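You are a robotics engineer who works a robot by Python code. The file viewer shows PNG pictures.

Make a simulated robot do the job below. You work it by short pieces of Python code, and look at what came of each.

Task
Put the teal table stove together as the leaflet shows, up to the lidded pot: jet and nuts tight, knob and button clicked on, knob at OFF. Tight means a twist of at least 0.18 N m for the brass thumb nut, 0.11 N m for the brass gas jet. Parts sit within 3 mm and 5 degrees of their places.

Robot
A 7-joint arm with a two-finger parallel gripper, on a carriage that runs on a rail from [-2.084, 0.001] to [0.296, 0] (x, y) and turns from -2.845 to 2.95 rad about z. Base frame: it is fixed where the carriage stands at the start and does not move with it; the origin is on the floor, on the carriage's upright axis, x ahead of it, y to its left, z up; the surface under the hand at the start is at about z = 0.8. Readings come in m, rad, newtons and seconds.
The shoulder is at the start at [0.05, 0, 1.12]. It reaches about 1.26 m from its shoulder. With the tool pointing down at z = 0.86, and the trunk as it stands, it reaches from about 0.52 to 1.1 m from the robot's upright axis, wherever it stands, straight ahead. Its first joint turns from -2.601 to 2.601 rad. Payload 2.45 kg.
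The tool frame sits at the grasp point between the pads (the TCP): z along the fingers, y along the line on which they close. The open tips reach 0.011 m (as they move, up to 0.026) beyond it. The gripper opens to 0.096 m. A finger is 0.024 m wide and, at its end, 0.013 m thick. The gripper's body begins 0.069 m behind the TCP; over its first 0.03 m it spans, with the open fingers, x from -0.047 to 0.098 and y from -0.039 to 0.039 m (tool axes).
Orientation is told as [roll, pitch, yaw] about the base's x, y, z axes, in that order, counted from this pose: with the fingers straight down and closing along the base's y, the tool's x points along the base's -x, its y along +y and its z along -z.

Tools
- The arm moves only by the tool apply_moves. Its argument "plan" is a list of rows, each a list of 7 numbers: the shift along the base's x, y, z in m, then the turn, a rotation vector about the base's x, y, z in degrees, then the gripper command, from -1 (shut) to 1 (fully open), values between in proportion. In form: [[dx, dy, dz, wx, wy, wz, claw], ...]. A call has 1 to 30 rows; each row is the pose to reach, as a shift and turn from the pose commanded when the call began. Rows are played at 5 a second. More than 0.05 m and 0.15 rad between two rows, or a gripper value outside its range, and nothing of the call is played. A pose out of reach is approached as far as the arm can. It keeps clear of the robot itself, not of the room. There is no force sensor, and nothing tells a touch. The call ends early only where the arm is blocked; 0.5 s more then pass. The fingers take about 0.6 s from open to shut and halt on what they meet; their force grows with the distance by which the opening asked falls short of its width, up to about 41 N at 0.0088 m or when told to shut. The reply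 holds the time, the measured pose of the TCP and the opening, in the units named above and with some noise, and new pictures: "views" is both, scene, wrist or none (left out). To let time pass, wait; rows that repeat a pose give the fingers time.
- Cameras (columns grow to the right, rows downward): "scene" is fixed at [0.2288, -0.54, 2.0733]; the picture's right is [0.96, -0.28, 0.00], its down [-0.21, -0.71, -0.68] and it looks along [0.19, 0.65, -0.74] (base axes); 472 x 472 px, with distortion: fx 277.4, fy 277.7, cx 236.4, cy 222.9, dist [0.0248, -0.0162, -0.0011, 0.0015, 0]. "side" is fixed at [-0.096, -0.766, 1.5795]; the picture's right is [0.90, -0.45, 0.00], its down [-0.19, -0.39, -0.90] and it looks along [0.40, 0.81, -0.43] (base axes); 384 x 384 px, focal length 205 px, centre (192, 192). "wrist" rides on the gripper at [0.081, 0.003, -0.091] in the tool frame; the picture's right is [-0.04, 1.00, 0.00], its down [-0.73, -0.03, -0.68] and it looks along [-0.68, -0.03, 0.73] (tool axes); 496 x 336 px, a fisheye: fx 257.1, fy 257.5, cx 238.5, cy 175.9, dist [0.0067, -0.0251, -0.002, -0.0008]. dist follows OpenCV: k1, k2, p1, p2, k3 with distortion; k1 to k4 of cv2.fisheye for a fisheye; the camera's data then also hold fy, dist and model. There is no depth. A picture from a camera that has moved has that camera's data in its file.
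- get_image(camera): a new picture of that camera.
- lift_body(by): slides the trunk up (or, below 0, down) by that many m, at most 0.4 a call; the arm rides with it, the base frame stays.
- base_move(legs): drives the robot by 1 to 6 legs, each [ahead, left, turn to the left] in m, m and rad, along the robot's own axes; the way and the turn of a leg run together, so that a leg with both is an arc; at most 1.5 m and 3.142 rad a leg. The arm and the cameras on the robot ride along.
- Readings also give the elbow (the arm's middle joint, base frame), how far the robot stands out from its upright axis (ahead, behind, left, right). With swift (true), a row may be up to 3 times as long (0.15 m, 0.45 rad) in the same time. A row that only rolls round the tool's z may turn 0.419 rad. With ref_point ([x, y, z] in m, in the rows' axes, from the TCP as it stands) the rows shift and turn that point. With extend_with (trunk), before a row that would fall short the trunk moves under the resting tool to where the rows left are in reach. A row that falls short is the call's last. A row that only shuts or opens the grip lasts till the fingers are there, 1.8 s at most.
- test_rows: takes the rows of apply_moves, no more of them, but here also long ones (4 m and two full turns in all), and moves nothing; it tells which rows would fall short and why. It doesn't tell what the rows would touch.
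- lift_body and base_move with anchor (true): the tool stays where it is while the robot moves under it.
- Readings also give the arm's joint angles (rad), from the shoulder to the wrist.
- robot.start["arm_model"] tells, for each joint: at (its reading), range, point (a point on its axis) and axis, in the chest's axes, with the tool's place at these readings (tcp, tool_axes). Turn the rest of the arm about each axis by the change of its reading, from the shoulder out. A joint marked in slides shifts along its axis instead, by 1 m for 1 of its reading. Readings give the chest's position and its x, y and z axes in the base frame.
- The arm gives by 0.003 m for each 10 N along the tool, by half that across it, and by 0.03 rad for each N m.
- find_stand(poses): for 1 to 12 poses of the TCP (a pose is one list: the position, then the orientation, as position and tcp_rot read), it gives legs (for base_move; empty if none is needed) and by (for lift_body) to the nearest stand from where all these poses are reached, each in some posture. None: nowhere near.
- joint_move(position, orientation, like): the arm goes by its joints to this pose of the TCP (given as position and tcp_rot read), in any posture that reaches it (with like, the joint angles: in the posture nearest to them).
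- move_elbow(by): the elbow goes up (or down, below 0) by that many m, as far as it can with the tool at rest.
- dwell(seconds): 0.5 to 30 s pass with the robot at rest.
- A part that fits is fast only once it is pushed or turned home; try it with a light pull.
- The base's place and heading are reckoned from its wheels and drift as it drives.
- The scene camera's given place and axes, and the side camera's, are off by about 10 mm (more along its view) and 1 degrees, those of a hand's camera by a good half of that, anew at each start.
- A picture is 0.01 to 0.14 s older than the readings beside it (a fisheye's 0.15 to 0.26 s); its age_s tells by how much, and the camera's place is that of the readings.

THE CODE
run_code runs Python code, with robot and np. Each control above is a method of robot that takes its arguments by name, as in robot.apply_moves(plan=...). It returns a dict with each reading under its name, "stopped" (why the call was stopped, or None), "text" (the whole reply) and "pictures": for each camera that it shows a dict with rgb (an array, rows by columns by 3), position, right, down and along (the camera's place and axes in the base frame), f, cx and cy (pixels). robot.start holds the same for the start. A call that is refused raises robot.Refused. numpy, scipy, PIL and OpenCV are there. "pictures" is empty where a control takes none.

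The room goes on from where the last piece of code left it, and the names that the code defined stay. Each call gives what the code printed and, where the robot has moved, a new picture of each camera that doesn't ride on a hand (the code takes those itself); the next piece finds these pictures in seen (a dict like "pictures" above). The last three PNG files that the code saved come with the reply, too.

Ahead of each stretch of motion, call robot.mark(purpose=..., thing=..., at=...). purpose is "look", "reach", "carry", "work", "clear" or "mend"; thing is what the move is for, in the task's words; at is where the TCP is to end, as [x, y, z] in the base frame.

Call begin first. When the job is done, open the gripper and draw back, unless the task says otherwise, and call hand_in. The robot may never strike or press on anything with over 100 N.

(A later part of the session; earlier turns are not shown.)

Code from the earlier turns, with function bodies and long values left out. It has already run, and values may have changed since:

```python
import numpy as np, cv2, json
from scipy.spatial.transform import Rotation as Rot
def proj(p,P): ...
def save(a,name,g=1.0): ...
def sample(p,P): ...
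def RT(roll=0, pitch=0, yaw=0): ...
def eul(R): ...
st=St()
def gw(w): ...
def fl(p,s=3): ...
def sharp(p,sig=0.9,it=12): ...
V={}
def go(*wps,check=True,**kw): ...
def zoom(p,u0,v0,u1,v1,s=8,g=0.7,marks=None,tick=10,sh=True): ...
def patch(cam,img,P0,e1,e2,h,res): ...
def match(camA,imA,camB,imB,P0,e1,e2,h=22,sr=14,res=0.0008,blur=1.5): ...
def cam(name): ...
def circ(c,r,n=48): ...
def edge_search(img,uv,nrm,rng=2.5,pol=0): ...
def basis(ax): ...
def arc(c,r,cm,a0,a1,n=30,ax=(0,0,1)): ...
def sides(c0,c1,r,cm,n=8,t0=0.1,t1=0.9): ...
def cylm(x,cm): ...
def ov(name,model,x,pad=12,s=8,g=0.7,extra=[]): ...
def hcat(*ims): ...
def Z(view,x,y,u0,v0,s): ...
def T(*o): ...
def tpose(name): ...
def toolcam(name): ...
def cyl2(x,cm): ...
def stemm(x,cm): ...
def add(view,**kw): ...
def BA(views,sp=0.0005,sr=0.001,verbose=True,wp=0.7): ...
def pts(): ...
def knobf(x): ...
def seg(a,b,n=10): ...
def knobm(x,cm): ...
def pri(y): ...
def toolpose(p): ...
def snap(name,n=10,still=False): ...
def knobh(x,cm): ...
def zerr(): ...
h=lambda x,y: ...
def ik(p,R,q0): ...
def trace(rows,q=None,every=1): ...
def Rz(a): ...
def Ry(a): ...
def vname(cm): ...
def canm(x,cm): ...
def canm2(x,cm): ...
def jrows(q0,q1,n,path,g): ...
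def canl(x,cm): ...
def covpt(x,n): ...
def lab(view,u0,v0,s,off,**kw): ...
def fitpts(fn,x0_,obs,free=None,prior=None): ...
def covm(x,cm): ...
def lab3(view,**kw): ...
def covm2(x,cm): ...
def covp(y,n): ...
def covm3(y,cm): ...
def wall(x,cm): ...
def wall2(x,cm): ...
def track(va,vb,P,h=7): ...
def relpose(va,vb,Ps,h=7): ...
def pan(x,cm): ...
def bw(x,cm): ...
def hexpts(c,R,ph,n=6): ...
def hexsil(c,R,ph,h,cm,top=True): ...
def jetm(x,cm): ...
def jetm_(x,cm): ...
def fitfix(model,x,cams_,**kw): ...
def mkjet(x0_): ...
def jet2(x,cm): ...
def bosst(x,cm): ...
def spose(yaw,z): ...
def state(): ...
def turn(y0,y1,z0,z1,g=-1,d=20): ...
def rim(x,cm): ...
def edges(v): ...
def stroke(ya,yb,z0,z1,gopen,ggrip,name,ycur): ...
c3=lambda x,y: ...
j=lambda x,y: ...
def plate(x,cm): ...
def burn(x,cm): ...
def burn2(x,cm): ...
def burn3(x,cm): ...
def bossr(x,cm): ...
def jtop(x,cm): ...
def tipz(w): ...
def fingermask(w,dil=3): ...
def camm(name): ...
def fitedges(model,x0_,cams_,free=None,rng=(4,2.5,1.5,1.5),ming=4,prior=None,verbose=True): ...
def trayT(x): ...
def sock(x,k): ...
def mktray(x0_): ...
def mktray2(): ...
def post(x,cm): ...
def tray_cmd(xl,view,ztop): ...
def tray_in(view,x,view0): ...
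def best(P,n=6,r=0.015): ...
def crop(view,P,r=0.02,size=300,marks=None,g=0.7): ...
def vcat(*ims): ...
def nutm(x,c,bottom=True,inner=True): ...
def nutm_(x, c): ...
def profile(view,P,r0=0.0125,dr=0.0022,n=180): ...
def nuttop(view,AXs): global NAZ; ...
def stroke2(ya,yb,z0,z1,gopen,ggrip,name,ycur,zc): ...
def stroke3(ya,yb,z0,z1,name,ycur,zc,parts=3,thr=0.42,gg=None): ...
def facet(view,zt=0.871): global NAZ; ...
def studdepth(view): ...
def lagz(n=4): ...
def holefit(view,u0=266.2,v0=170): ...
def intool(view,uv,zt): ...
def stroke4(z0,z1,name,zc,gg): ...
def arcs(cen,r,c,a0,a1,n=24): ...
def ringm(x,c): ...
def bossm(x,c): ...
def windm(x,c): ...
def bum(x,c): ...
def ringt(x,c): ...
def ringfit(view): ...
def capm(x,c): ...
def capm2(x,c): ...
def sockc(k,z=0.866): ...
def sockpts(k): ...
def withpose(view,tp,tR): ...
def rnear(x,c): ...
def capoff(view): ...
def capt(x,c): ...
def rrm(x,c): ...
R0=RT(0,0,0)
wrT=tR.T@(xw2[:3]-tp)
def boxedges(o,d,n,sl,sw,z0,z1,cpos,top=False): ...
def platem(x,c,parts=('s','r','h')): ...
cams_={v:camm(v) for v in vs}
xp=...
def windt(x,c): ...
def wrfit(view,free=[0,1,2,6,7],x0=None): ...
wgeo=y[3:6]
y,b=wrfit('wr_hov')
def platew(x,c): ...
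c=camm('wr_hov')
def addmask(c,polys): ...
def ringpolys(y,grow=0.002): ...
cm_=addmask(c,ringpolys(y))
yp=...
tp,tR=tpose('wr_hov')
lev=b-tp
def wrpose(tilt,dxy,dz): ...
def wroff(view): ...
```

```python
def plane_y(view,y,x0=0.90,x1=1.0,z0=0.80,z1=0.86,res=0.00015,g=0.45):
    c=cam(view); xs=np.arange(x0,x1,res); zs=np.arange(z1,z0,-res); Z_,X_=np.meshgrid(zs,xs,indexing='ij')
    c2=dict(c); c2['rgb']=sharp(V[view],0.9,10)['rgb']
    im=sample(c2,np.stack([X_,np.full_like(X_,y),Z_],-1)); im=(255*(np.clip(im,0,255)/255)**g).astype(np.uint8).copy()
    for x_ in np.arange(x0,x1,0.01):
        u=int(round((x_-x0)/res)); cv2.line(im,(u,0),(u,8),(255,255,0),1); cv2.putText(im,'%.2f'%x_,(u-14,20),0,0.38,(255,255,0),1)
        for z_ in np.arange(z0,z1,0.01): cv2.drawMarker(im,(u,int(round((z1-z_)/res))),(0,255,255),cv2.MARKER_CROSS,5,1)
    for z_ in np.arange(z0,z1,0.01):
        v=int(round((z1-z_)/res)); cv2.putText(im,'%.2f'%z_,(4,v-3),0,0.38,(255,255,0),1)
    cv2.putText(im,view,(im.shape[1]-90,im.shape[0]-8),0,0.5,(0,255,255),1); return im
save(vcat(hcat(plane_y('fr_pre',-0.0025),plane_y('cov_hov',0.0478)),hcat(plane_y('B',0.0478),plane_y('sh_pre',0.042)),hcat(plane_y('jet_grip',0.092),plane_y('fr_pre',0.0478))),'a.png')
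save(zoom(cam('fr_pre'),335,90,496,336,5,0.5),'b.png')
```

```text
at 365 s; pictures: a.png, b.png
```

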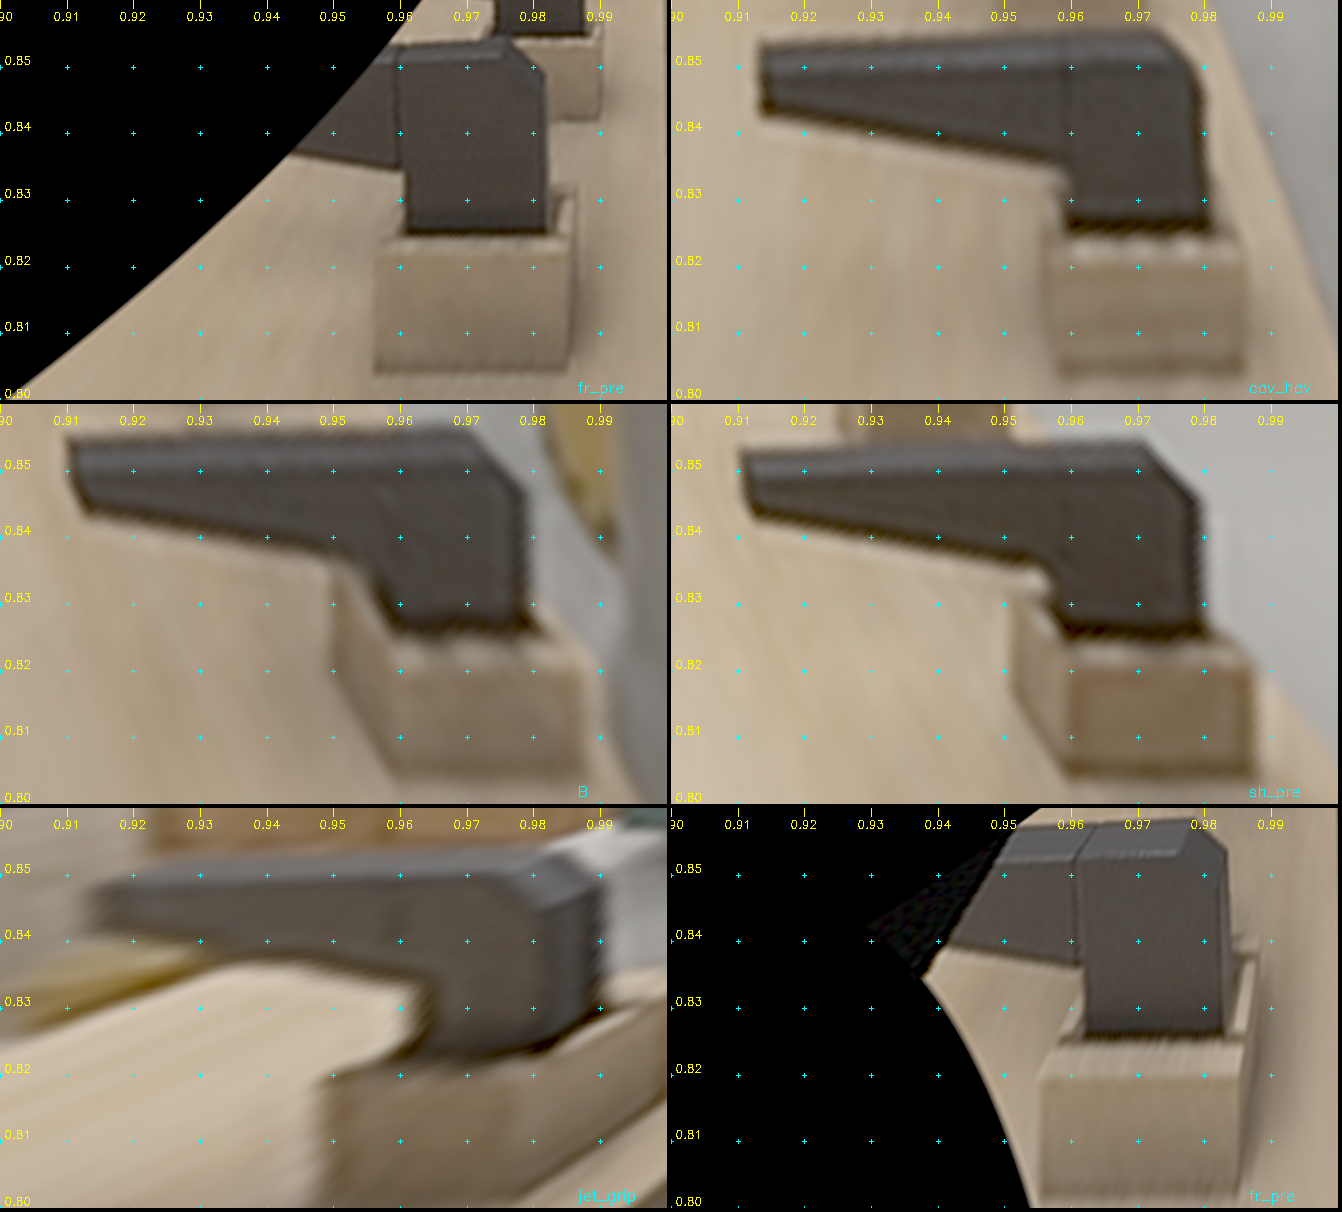

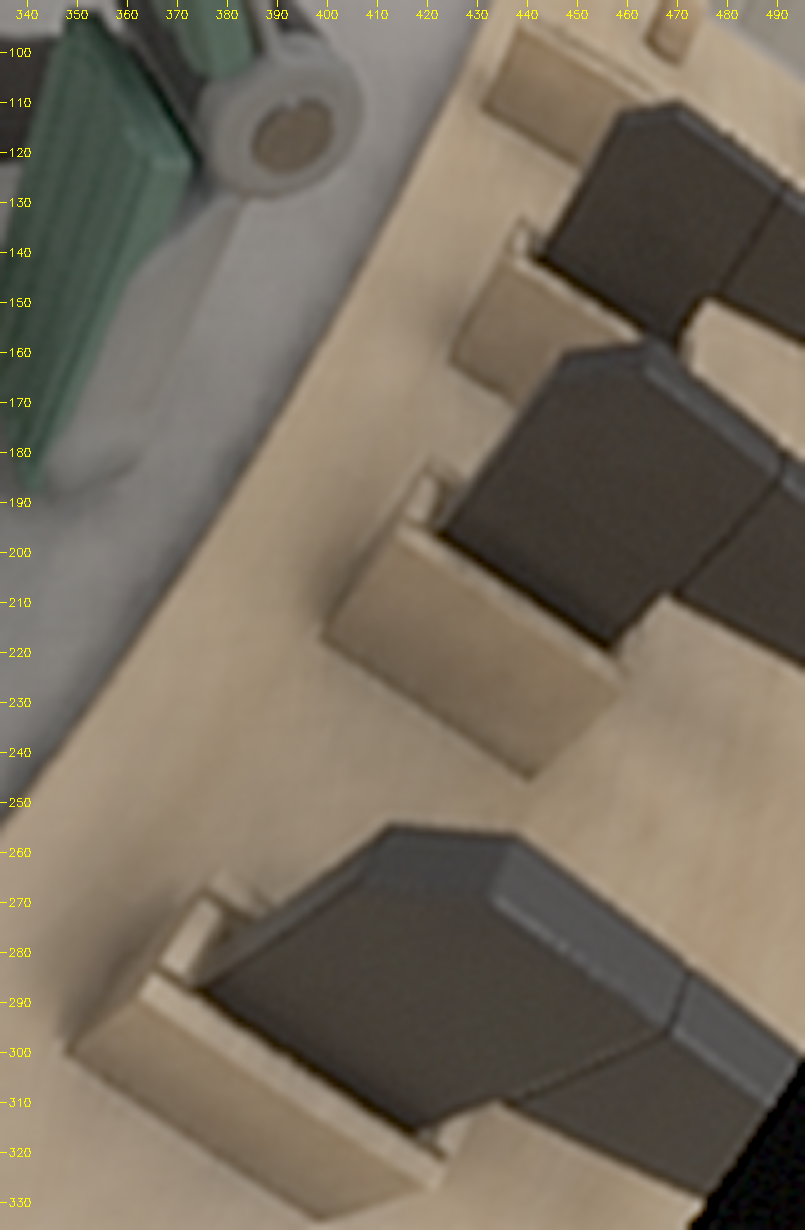

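```python
SG=np.array([0.022,0.044,0.046,0.028,0.037,0.006,0.005])  # leg width, height, arm length, root underside, tip underside, chamfer, thickness
def supprof(g,zlo=0.0):
    w,H,La,zr,zt,ch,t=g
    # own frame: origin at the foot's centre, +x toward the back (away from the tip)
    return np.array([[w/2,zlo],[w/2,H-ch],[w/2-ch,H],[-w/2-La,H],[-w/2-La,zt],[-w/2,zr],[-w/2,zlo]])
def supT(x): return np.array(x[:3]),Rot.from_euler('xyz',x[3:6]).as_matrix()
SV={}
def supedges(x,g,c,zlo=0.02,key=None,foot=False):
    o,R=supT(x); P=supprof(g,zlo); t=g[6]/2; cl=R.T@(c['position']-o); n=len(P)
    E=list(range(n if foot else n-1)); N=[]
    for i in range(n):
        e=P[(i+1)%n]-P[i]; N.append(np.array([e[1],-e[0]])/np.linalg.norm(e))
    k=(key,tuple(np.round(c['position'],3)))
    s,vis=SV.setdefault(k,(1 if cl[1]>0 else -1,[((cl[[0,2]]-P[i])@N[i])>0 for i in range(n)])) if key is not None else (1 if cl[1]>0 else -1,[((cl[[0,2]]-P[i])@N[i])>0 for i in range(n)])
    both=abs(cl[1])<t
    W_=lambda p,y:o+R@[p[0],y,p[1]]; L=[]
    for i in E:
        y=-s*t if vis[i] else s*t; A_,B_=W_(P[i],y),W_(P[(i+1)%n],y); m=[8,4,22,4,16,4,10][i]
        L.append(seg(A_+(B_-A_)*.1,B_+(A_-B_)*.1,m))
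    for i in ([0,6] if foot else [])+[1,2,3,4]:
        if vis[i]!=vis[i-1]: L.append(seg(W_(P[i],-t*.6),W_(P[i],t*.6),4))
    return L
def supwire(x,g,zlo=0):
    o,R=supT(x); P=supprof(g,zlo); P=np.r_[P,P[:1]]; out=[]
    for y in (-g[6]/2,g[6]/2):
        Q=np.concatenate([np.linspace(P[i],P[i+1],6) for i in range(len(P)-1)]); out.append(o+np.c_[Q[:,0],np.full(len(Q),y),Q[:,1]]@R.T)
    return out
add('n1_pre',nut1=(799,508),bfl=(446,524)); add('fr_pre',lidknob=(91,288))
Y0=[0.095,0.045,-0.005,-0.055]
vis_={0:['cov_hov','jet_grip','n2_pre','n1_pre','kn_hov','B'],1:['cov_hov','B','sh_pre','C','n2_pre','btn_grip','fr_pre','kn_hov'],2:['B','sh_pre','cov_hov','n1_pre','fr_pre','btn_grip','C'],3:['B','n1_pre','fr_pre','kn_hov','tr_hov']}
cm={v:camm(v) for v in set(sum(vis_.values(),[]))}; names={id(c):v for v,c in cm.items()}
def allsup(x,c):
    v=names[id(c)]; g=x[24:31]
    return [l for k in range(4) if v in vis_[k] for l in supedges(x[6*k:6*k+6],g,c,key=k)]
xs=np.r_[np.concatenate([[0.972,y,0.806,0,np.radians(-2),0] for y in Y0]),SG]
pri=lambda x:np.concatenate([[(x[6*k+2]-0.806)/0.0001,x[6*k+3]/0.02,x[6*k+5]/0.02] for k in range(4)]+[[(x[30]-0.005)/0.001]])
xs=fitedges(allsup,xs,list(cm.values()),rng=(3,2.5,2,1.5,1.5),ming=5,prior=pri)
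for k in range(4): print(k,xs[6*k:6*k+3],np.round(np.degrees(xs[6*k+3:6*k+6]),2))
print(xs[24:])
wires=[w for k in range(4) for w in supwire(xs[6*k:6*k+6],xs[24:],0.016)]
save(vcat(hcat(zoom(cm['n1_pre'],205,25,480,150,4,0.5,marks=wires)),hcat(zoom(cm['B'],330,150,496,245,4,0.5,marks=wires),zoom(cm['fr_pre'],360,100,496,336,3,0.5,marks=wires))),'a.png')
```

```text
fit [ 0.9719  0.0941  0.806  -0.0077 -0.0386 -0.0017  0.9712  0.0448  0.8061  0.0046 -0.0286 -0.004   0.9711 -0.005   0.806   0.0089 -0.0263 -0.0045  0.9715
 -0.0557  0.806   0.0016 -0.0365 -0.0057  0.0207  0.0448  0.0471  0.0278  0.0375  0.0059  0.0045] med res px 0.16 n 1242
0 [0.9719 0.0941 0.806 ] [-0.44 -2.21 -0.1 ]
1 [0.9712 0.0448 0.8061] [ 0.26 -1.64 -0.23]
2 [ 0.9711 -0.005   0.806 ] [ 0.51 -1.51 -0.26]
3 [ 0.9715 -0.0557  0.806 ] [ 0.09 -2.09 -0.32]
[0.0207 0.0448 0.0471 0.0278 0.0375 0.0059 0.0045]
at 365 s; pictures: a.png
```

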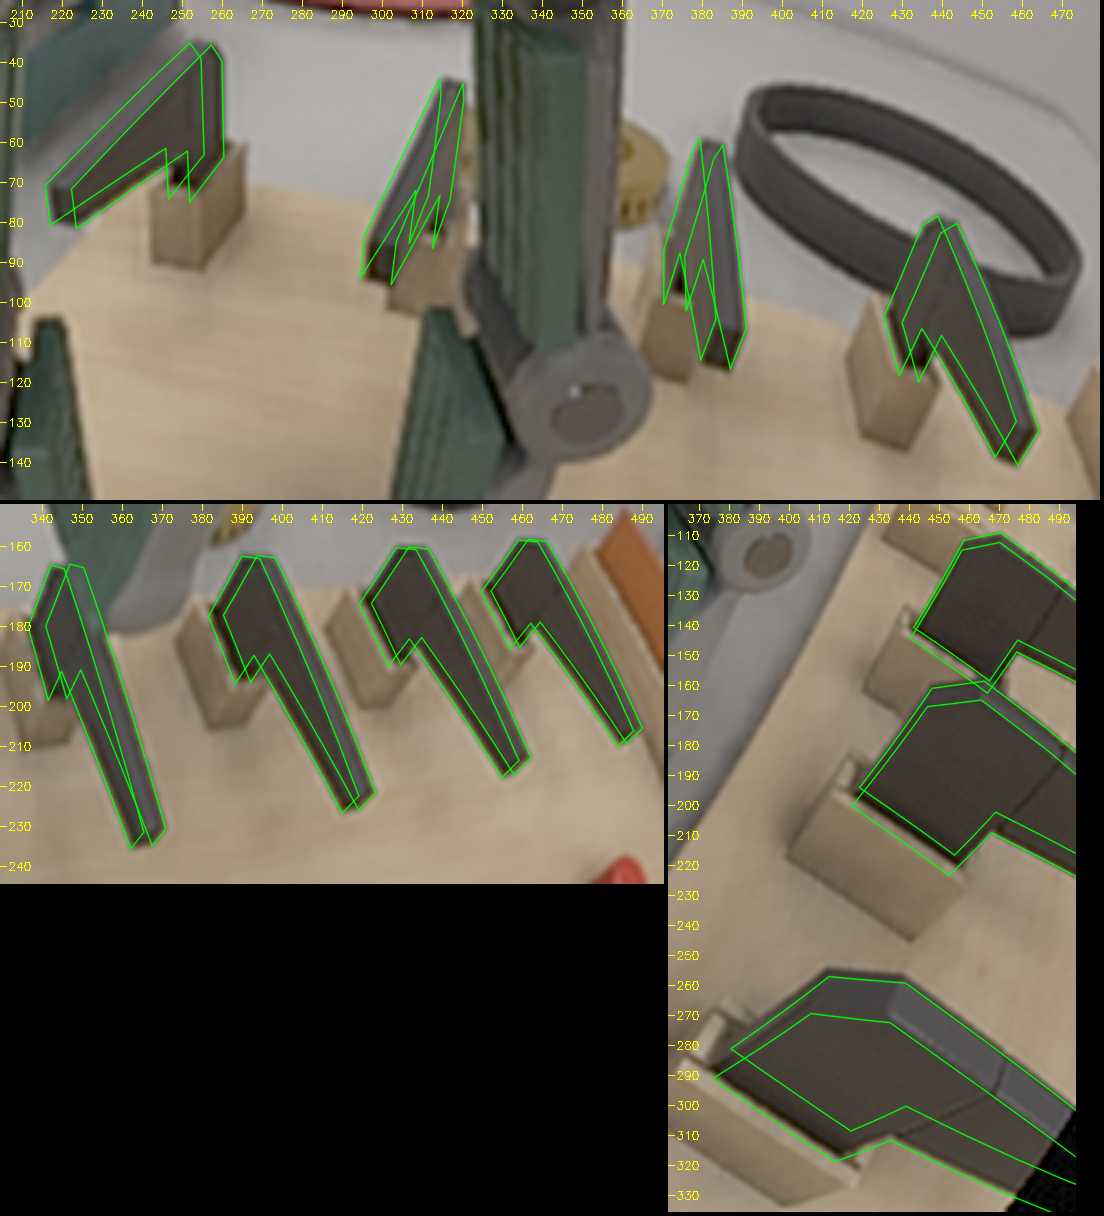

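```python
def sockf(x,k):
    a=x[3]+np.radians(45+90*k); d=np.array([np.cos(a),np.sin(a),0]); n=np.array([-d[1],d[0],0]); return np.array(x[:3])+d*x[4],d,n
def rect(o,d,n,a,b): 
    C=[o+d*i*a+n*j*b for i,j in [(1,1),(-1,1),(-1,-1),(1,-1),(1,1)]]; return np.concatenate([np.linspace(C[i],C[i+1],5) for i in range(4)])
def sockwire(x,k,h=0.013,a=0.0118,b=0.0033):
    o,d,n=sockf(x,k); return [rect(o+[0,0,h],d,n,x[5],x[6]),rect(o+[0,0,h],d,n,a,b),rect(o,d,n,x[5],x[6])]
ims=[]
for c,k,x_ in [(cams_['n2_hov'],1,xp),(cams_['n2_t1'],2,xp),(cams_['n2_f2'],1,xp),(cams_['cap_hov'],0,xp),(cams_['n1_hov'],0,xp),(cams_['n2_hov'],2,xp)]:
    x_=x_.copy(); x_[2]=0.8569; o,d,n=sockf(x_,k); uv=np.array([495,335])-proj(c,(o+[0,0,0.007])[None])[0]; u,v=uv.astype(int)
    ims.append(zoom(c,max(0,u-38),max(0,v-38),min(496,u+38),min(336,v+38),6,0.9,marks=sockwire(x_,k)))
save(vcat(hcat(*ims[:3]),hcat(*ims[3:])),'a.png')
def recttop(c,x_,k,z,res=0.00006):
    o,d,n=sockf(x_,k); a=np.arange(-0.018,0.018,res); b=np.arange(-0.009,0.009,res); B_,A_=np.meshgrid(b,a,indexing='ij')
    c2=dict(c); c2['rgb']=sharp(dict(rgb=c['rgb']),0.9,10)['rgb']
    im=sample(c2,np.r_[o[:2],z]+A_[...,None]*d+B_[...,None]*n).clip(0,255).astype(np.uint8).copy()
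    for t in np.arange(-0.015,0.0151,0.005):
        for s in (-0.005,0,0.005): cv2.drawMarker(im,(int(round((t+0.018)/res)),int(round((s+0.009)/res))),(0,255,255),cv2.MARKER_CROSS,7,1)
    return im
yp=wroff('wr_seat')[2]
save(vcat(hcat(recttop(cams_['n2_hov'],xp,1,0.8699),recttop(cams_['n2_hov'],xp,2,0.8699)),hcat(recttop(cams_['n2_f2'],xp,1,0.8699),recttop(cam('wr_seat'),yp,2,yp[2]+0.013))),'b.png')
```

```text
wr_seat ring bottom [0.9866 0.3627 0.8568] tilt deg [ 0.3  -0.14] top in tool [-0.001   0.059   0.0146]
offset mm [0.3082 0.8618] bottom over plate mm 0.4542569068304303
at 365 s; pictures: a.png, b.png
```

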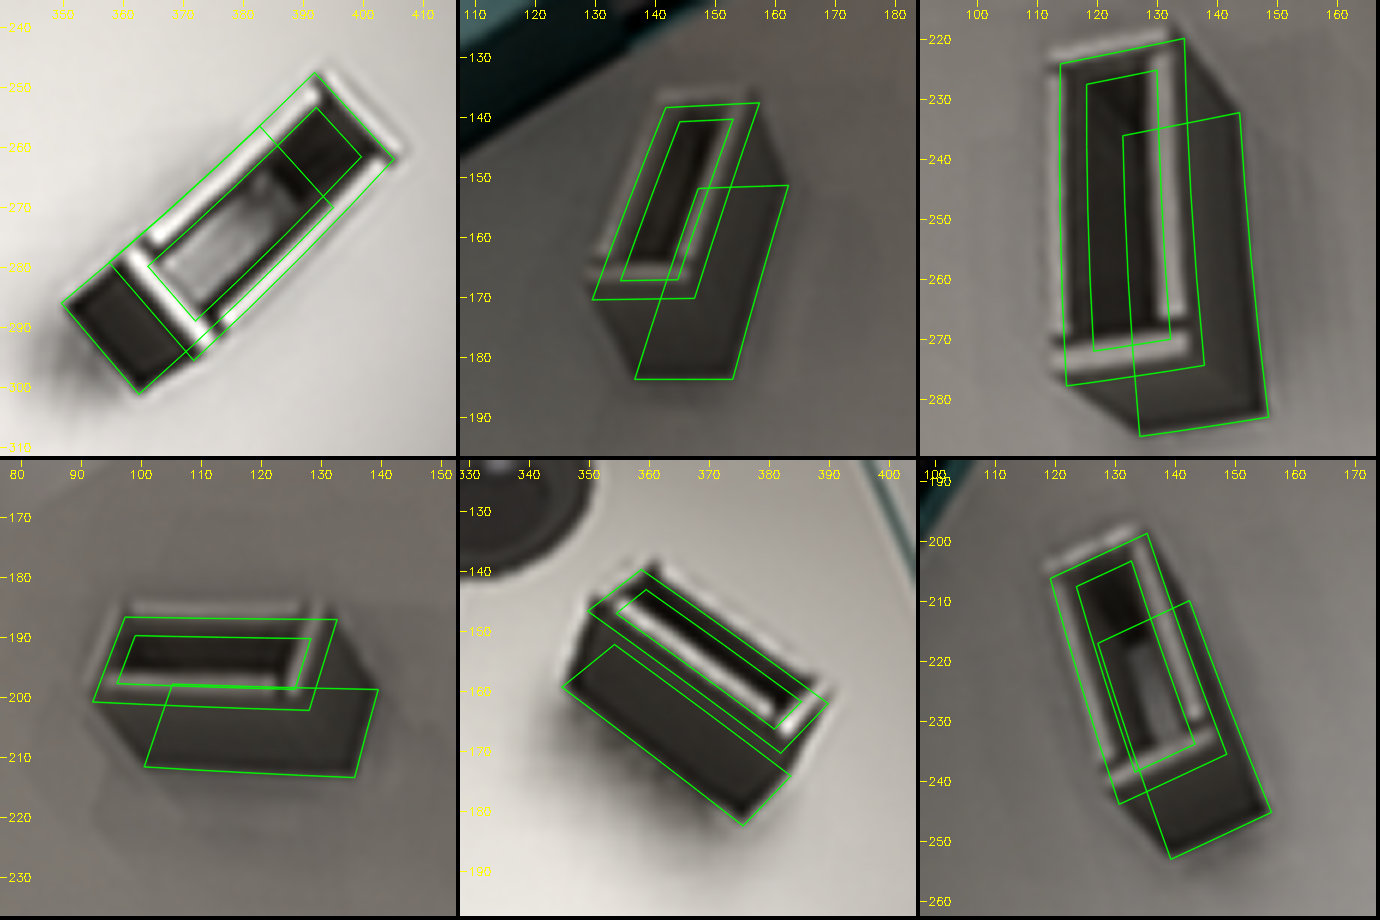

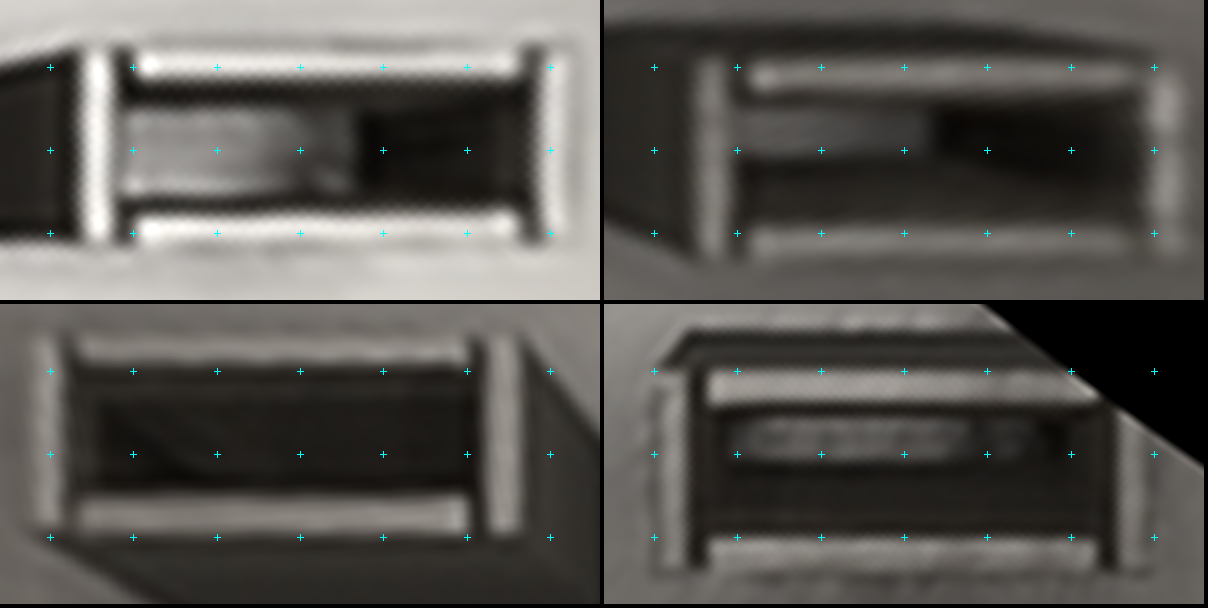

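```python
xp[7]=0.016
SGf=np.array([0.0213,0.0448,0.0468,0.0278,0.0375,0.0059,0.0048])
SUP=[xs[6*k:6*k+6].copy() for k in range(4)]
GRIP=np.array([-0.002,0,0.049])  # TCP in the support's own frame
def suppick(k):
    x=SUP[k].copy(); x[3]=0; x[4]=np.radians(-1.9); x[5]=np.radians(-0.2); o,R=supT(x); return o+R@GRIP,R@R0
gS=gw(0.020)
robot.mark(purpose='clear',thing='wind ring',at=[0.9845,0.304,0.925])
go((None,None,gw(0.014)))
go((st.p+[0,0,0.03],R0,gw(0.015),0.02)); snap('wr_done')
pg,Rg=suppick(0); pg=pg+[0.0003,-0.0006,0.0003]; print(pg,eul(Rg))
robot.mark(purpose='reach',thing='pot support',at=list(map(float,pg)))
go(([0.979,0.26,0.94],R0,gS),([0.97,0.14,0.938],Rg,gS),([pg[0],pg[1]+0.002,0.91],Rg,gS),([pg[0],pg[1],0.885],Rg,gS,0.025),(pg,Rg,gS,0.012))
snap('s0_pre',still=True); state()
def supfit(view,x0,free=[0,1,3,4,5],zlo=0.017,foot=False,pri=None,rng=(3,2,1.5),c=None):
    c=camm(view) if c is None else c; key='f'+view+str(np.random.rand())
    p=lambda x:np.r_[(x[:3]-x0[:3])/0.002,(x[3:6]-x0[3:6])/np.array([0.01,0.01,0.01])] if pri is None else pri(x)
    return fitedges(lambda x,c:supedges(x,SGf,c,zlo=zlo,key=key,foot=foot),x0,[c],free=free,rng=rng,ming=3,prior=p,verbose=False)
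xq=supfit('s0_pre',SUP[0]); print(xq[:3],np.degrees(xq[3:]))
save(fl(sharp(V['wr_done'])),'a.png',0.6)
save(zoom(cam('s0_pre'),130,60,400,336,4,0.55,marks=supwire(xq,SGf,0.016),tick=50),'b.png')
```

```text
t 366.2 cmd [0.9845 0.3039 0.8902] err mm [ 0.4 -1.5  0.2] deg [-0.04 -0.14  0.06] grip 0.0141 q [-0.398, 1.555, 0.161, 0.161, -0.002, -1.55, 0.4] 
t 367.4 cmd [0.9845 0.3039 0.9202] err mm [0.5 0.3 1. ] deg [ 0.17  0.23 -0.  ] grip 0.0147 q [-0.396, 1.593, 0.161, 0.161, 0.003, -1.595, 0.398] 
wr_done tool [0.9857 0.3038 0.9209] [ 0.14  0.21 -0.04] - cmd mm [ 1.3 -0.1  0.7] [ 0.14  0.21 -0.04]
[0.9686 0.0935 0.8552] [ 0.  -1.9 -0.2]
t 370.6 cmd [0.9686 0.0935 0.8552] err mm [-1.   0.5 -1.7] deg [-0.23  0.07  0.19] grip 0.0199 q [-0.134, 1.501, 0.122, 0.122, -0.009, -1.47, 0.138] 
s0_pre tool [0.9679 0.0942 0.8541] [-0.24 -1.83 -0.05] - cmd mm [-0.6  0.6 -1.1] [-0.24  0.07  0.14]
   z 0.8542  dxyz [-0.6 -0.1 -1. ] lag deg [-0.25  0.07  0.07] q7 0.138
[0.9723 0.0932 0.806 ] [-0.45   -2.1923 -0.6214]
at 371 s; pictures: scene, side, a.png, b.png
```

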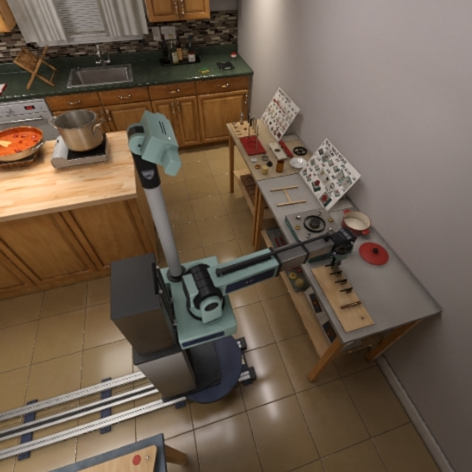

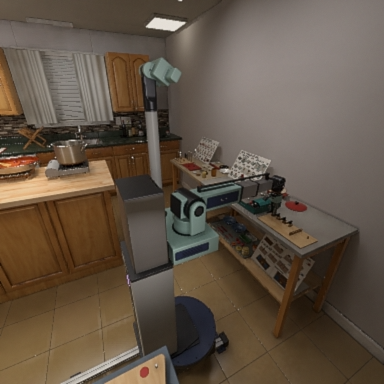

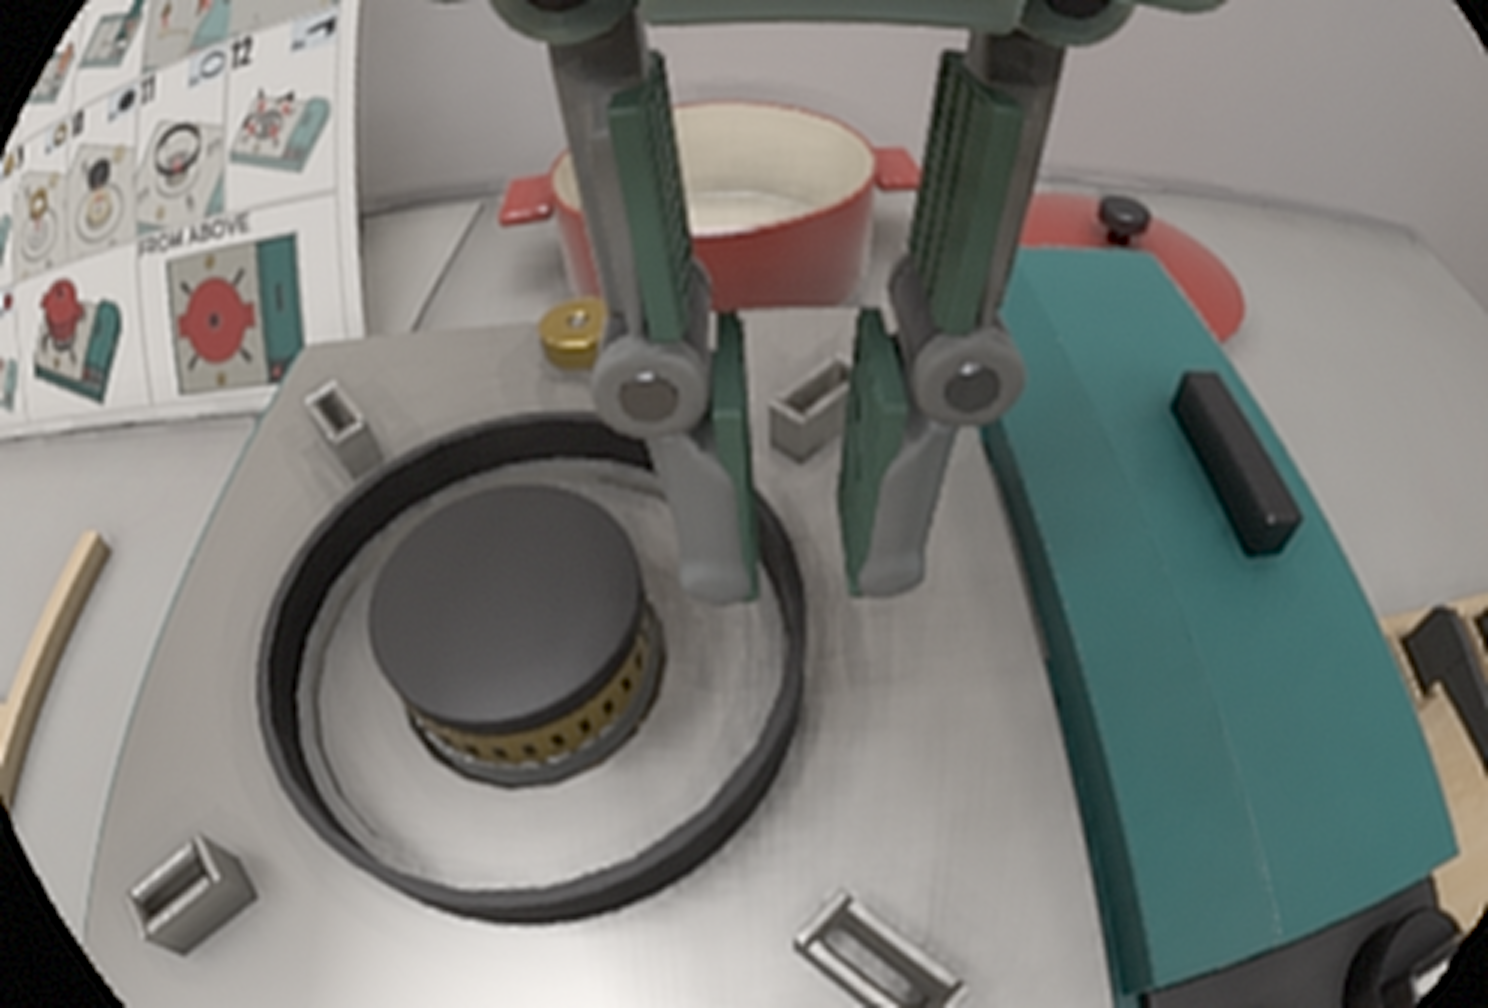

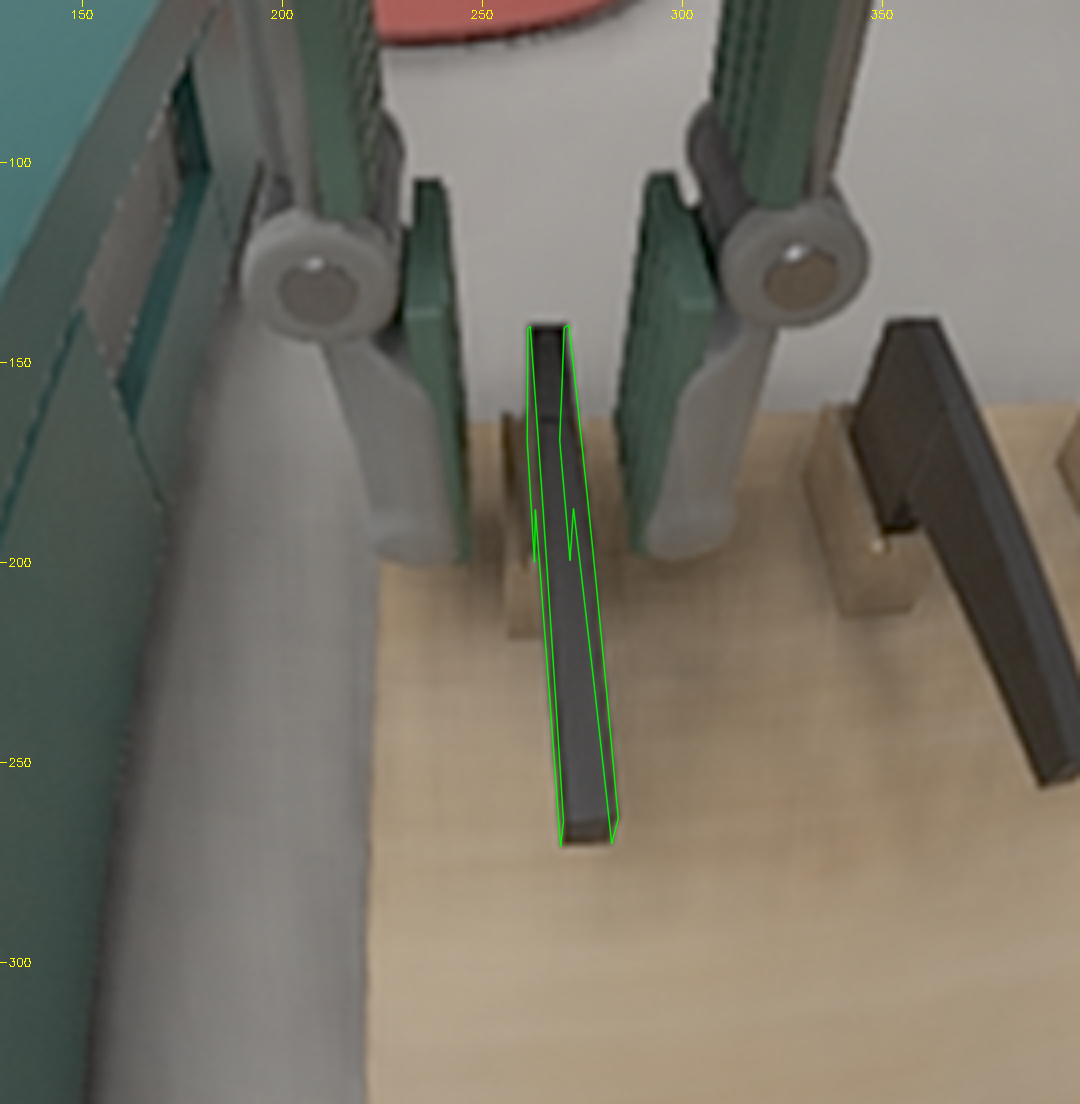

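```python
def supgrip(k,name):
    go((None,None,-1)); snap(name)
    tp,tR=tpose(name); x0=SUP[k].copy(); x0[4]=np.radians(-1.95)
    pri=lambda x:np.r_[(x[:2]-x0[:2])/0.002,(x[4]-x0[4])/0.004,(x[3]-eul(tR)[0]*np.pi/180)/0.004,x[5]/0.02]
    xq=supfit(name,x0,pri=pri); o,R=supT(xq); H=(tR.T@(o-tp),tR.T@R)
    print('foot in tool',np.round(H[0]*1000,1),'rot vs ideal',np.round(np.degrees(Rot.from_matrix(R0@H[1]).as_rotvec()),2),'w',st.r['grip_width']); return H
def supplace(H,k,zf,xpl=None):
    xpl=xp if xpl is None else xpl
    o,d,n=sockf(xpl,k); Rs=np.c_[d,n,[0,0,1]]; Rt=Rs@H[1].T; return np.r_[o[:2],zf]-Rt@H[0],Rt
H0=supgrip(0,'s0_grip')
H0=(np.array([H0[0][0],0,H0[0][2]]),R0.T@Ry(np.degrees(Rot.from_matrix(R0@H0[1]).as_rotvec())[1]))
ph,Rh=supplace(H0,0,0.8775); ph[:2]+=[-0.0004,-0.0005]; print(ph,eul(Rh))
robot.mark(purpose='carry',thing='pot support',at=[float(ph[0]),float(ph[1]),0.905])
p0=st.p.copy(); Rg=st.R.copy()
go((p0+[-0.0008,0,0.024],Rg,-1,0.012),(p0+[0.0,0.008,0.07],RT(0,-1.5,4),-1),([0.975,0.135,0.965],RT(0,-1,10),-1),([1.035,0.375,0.968],RT(0,0,40),-1),([ph[0]-0.002,ph[1]-0.004,0.955],Rh,-1),(ph,Rh,-1,0.009))
snap('s0_hov',still=True); state()
save(fl(sharp(V['s0_hov'])),'a.png',0.6)
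```

```text
t 371.6 cmd [0.9686 0.0935 0.8552] err mm [-1.   0.5 -1.8] deg [-0.23  0.07  0.19] grip 0.005 q [-0.134, 1.501, 0.122, 0.122, -0.007, -1.47, 0.138] 
s0_grip tool [0.9679 0.0943 0.8541] [-0.2  -1.82 -0.05] - cmd mm [-0.6  0.8 -1.1] [-0.2   0.08  0.14]
foot in tool [-2.7 -0.4 48.2] rot vs ideal [-0.03 -0.12 -0.69] w 0.005
[1.0548 0.4313 0.9257] [-0.      0.1247 44.5464]
t 376.1 cmd [1.0548 0.4313 0.9257] err mm [0.1 1.5 0. ] deg [-0.15  0.08 -0.14] grip 0.005 q [-0.499, 1.597, 0.22, 0.22, -0.003, -1.6, -0.274] 
s0_hov tool [1.0546 0.4315 0.9256] [-0.1   0.31 44.34] - cmd mm [-0.2  0.3 -0.1] [-0.2   0.06 -0.21]
   z 0.9255  dxyz [-0.1 -0.2 -0.2] lag deg [-0.19  0.07 -0.22] q7 -0.274
at 377 s; pictures: scene, side, a.png
```

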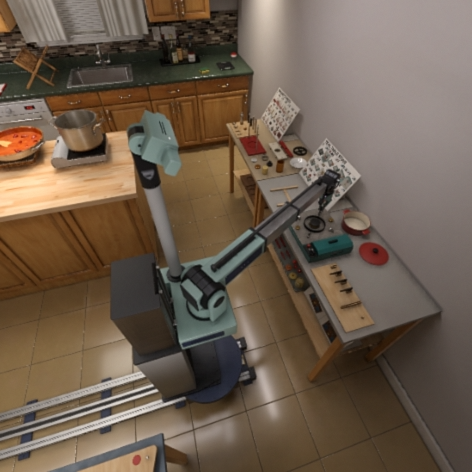

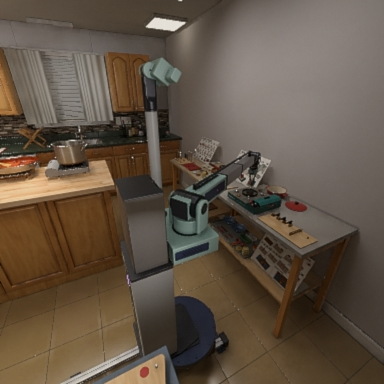

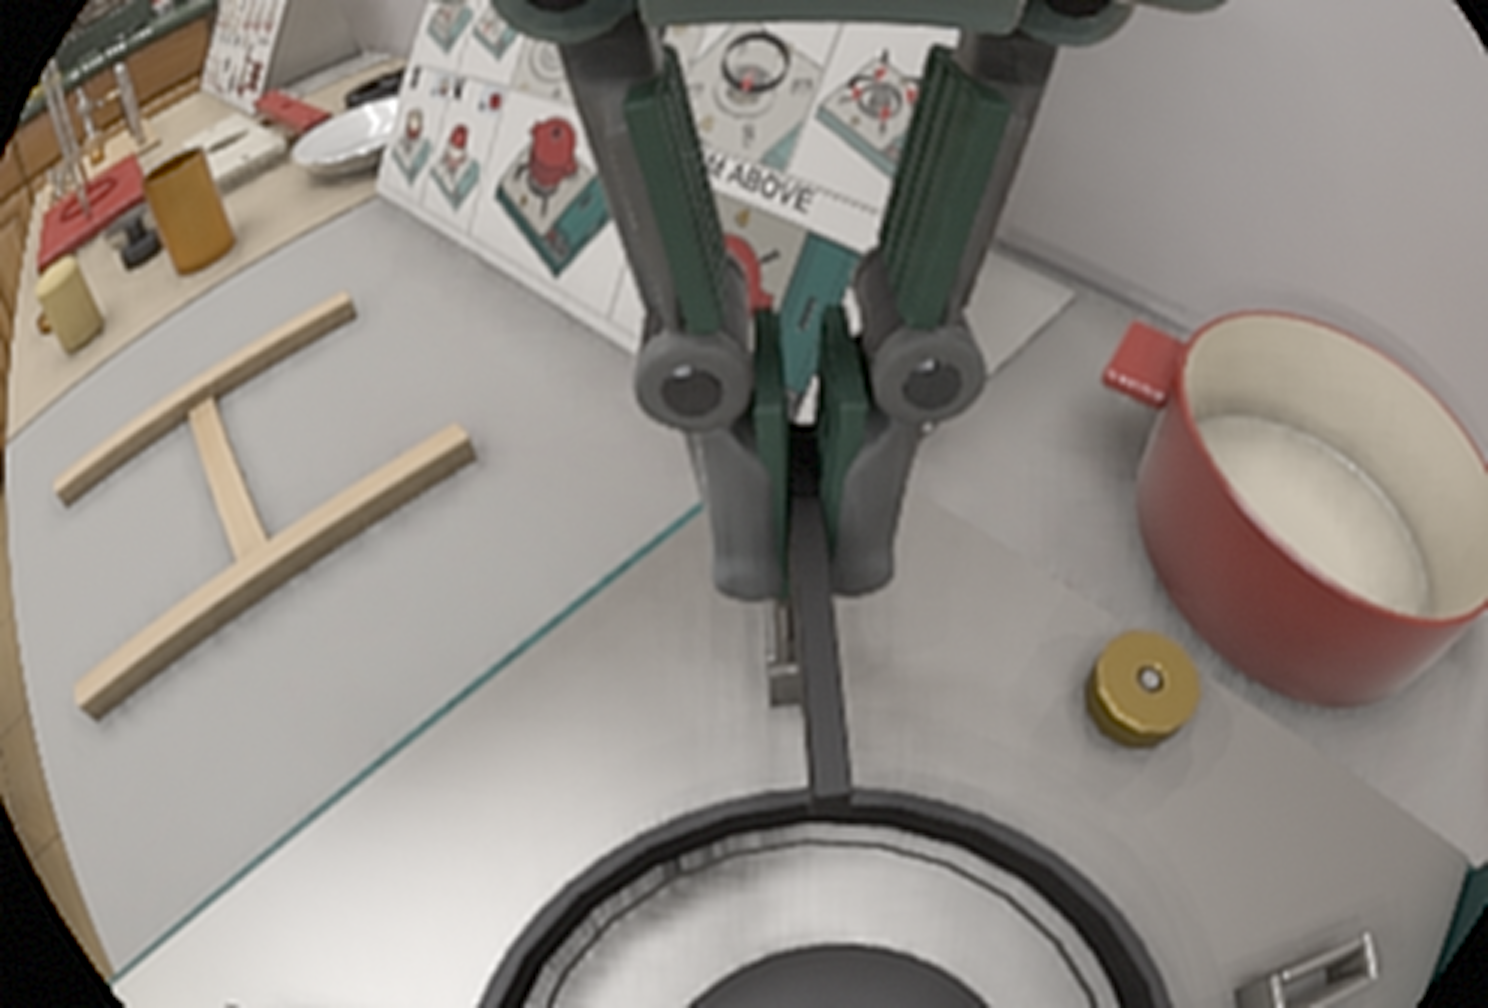

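```python
def sockm(k):
    def m(x,c):
        o,d,n=sockf(x,k); up=np.array([0,0,x[7]]); sl,sw=x[5],x[6]; A_=o-d*sl+n*sw
        return [seg(A_-n*0.001,A_-n*0.0055,6),seg(A_+up*.15,A_+up*.8,10),seg(A_+up+d*0.003,A_+up+d*0.02,10),arcs(np.array(x[:3])+[0,0,x[10]],x[9],c,0,1,2)*0+seg(A_-n*0.001,A_-n*0.002,2)][:3]
    return m
def supcheck(view,H,k,show=True):
    c=cam(view); tp,tR=tpose(view); o=tp+tR@H[0]; R=tR@H[1]; x0=np.r_[o,Rot.from_matrix(R).as_euler('xyz')]
    # where the support lies in the hand now (tip and top edges)
    xq=supfit(view,x0,free=[0,1,5],pri=lambda x:np.r_[(x[:2]-x0[:2])/0.002,(x[5]-x0[5])/0.02],zlo=0.025)
    so,d,n=sockf(xp,k); print('slip in hand (radial, side) mm',np.round([(xq[:3]-o)@d*1000,(xq[:3]-o)@n*1000],2),'yaw',np.round(np.degrees(xq[5]-x0[5]),2))
    y=fitedges(sockm(k),xp,[c],free=[0,1],rng=(3,2,1.5),ming=2,verbose=False); so2=sockf(y,k)[0]
    print('socket seen - expected (radial, side) mm',np.round([(so2-so)@d*1000,(so2-so)@n*1000],2))
    e=so2-o; print('socket - foot (radial, side) mm',np.round([e@d*1000,e@n*1000],2),'by readings',np.round([(so-o)@d*1000,(so-o)@n*1000],2),'foot z %.4f'%o[2])
    if show: save(hcat(zoom(c,240,130,300,285,7,0.55),zoom(c,240,130,300,285,7,0.55,marks=sockwire(y,k,0.016)+[(w,(255,80,80)) for w in supwire(x0,SGf)])),'b.png')
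    return e,so-o
e,e0=supcheck('s0_hov',H0,0)
```

```text
slip in hand (radial, side) mm [-1.38  0.06] yaw 0.11
socket seen - expected (radial, side) mm [0.06 0.49]
socket - foot (radial, side) mm [0.85 0.31] by readings [ 0.78 -0.18] foot z 0.8774
at 377 s; pictures: b.png
```

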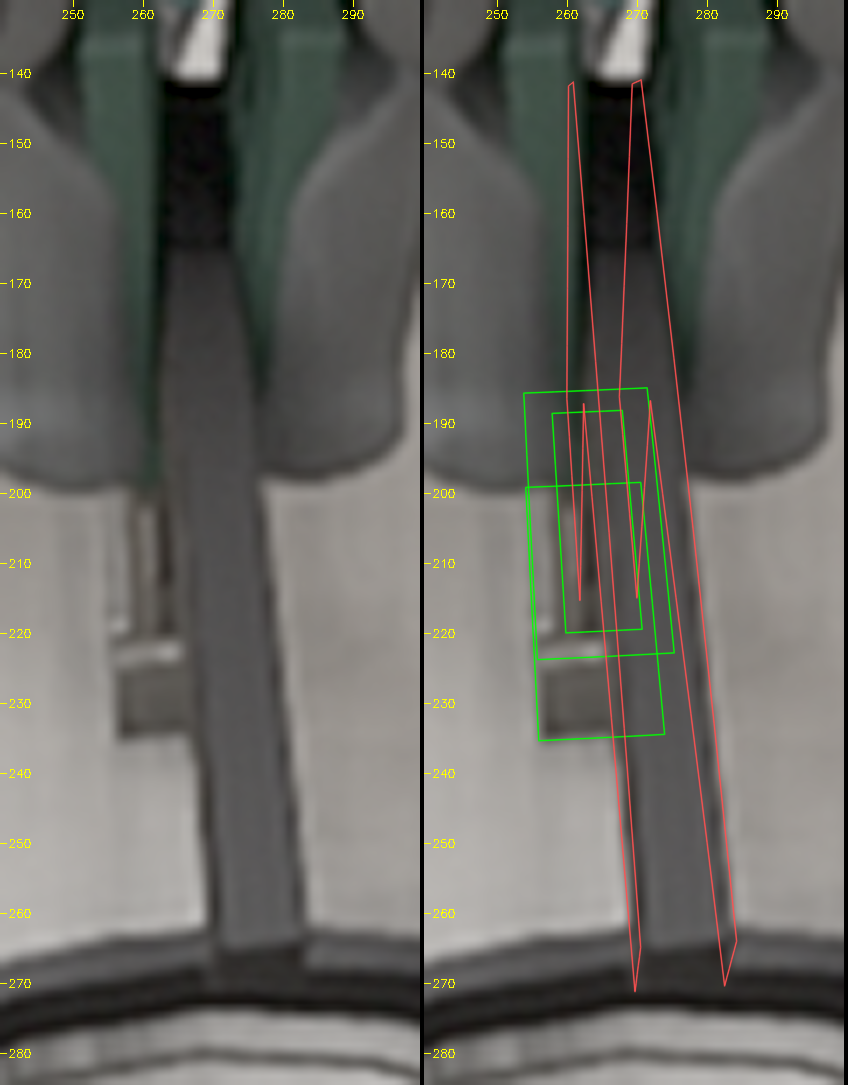

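```python
def supinsert(k,er,es,name,zf_now):
    so,d,n=sockf(xp,k); p1=st.p+d*er+n*es; z0=st.p[2]
    go((np.r_[p1[:2],z0-0.003],None,-1,0.004),(np.r_[p1[:2],z0-(zf_now-0.8675)],None,-1,0.0025)); pm,e=state()
    if pm[2]-st.p[2]<0.0015:
        go((np.r_[p1[:2],z0-(zf_now-0.8560)],None,-1,0.004)); snap(name,still=False); pm,e=state(); return True
    snap(name,still=True); state(); return False
ok=supinsert(0,0.0008,0.0004,'s0_in',0.8774); print(ok)
tp,tR=tpose('s0_in'); print('foot z',(tp+tR@H0[0])[2])
save(hcat(zoom(cam('s0_hov'),230,130,310,285,6,0.55),zoom(cam('s0_in'),230,130,310,285,6,0.55)),'a.png')
```

```text
t 377.7 cmd [1.0551 0.4321 0.9158] err mm [-0.9  0.8 -0.9] deg [-0.15  0.08 -0.14] grip 0.005 q [-0.499, 1.585, 0.22, 0.22, -0.003, -1.588, -0.274] 
   z 0.9159  dxyz [-0.3 -0.9  0.1] lag deg [-0.15  0.01 -0.22] q7 -0.274
t 378.9 cmd [1.0551 0.4321 0.9043] err mm [ 0.1  0.4 -0.1] deg [-0.19  0.2  -0.08] grip 0.005 q [-0.499, 1.571, 0.222, 0.222, -0.002, -1.578, -0.276] 
s0_in tool [1.0564 0.4323 0.9038] [-0.01  0.43 44.44] - cmd mm [ 1.3  0.2 -0.5] [-0.22  0.21 -0.11]
   z 0.9040  dxyz [ 1.7 -0.  -0.2] lag deg [-0.2   0.2  -0.13] q7 -0.276
True
foot z 0.855589863771095
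at 379 s; pictures: scene, side, a.png
```

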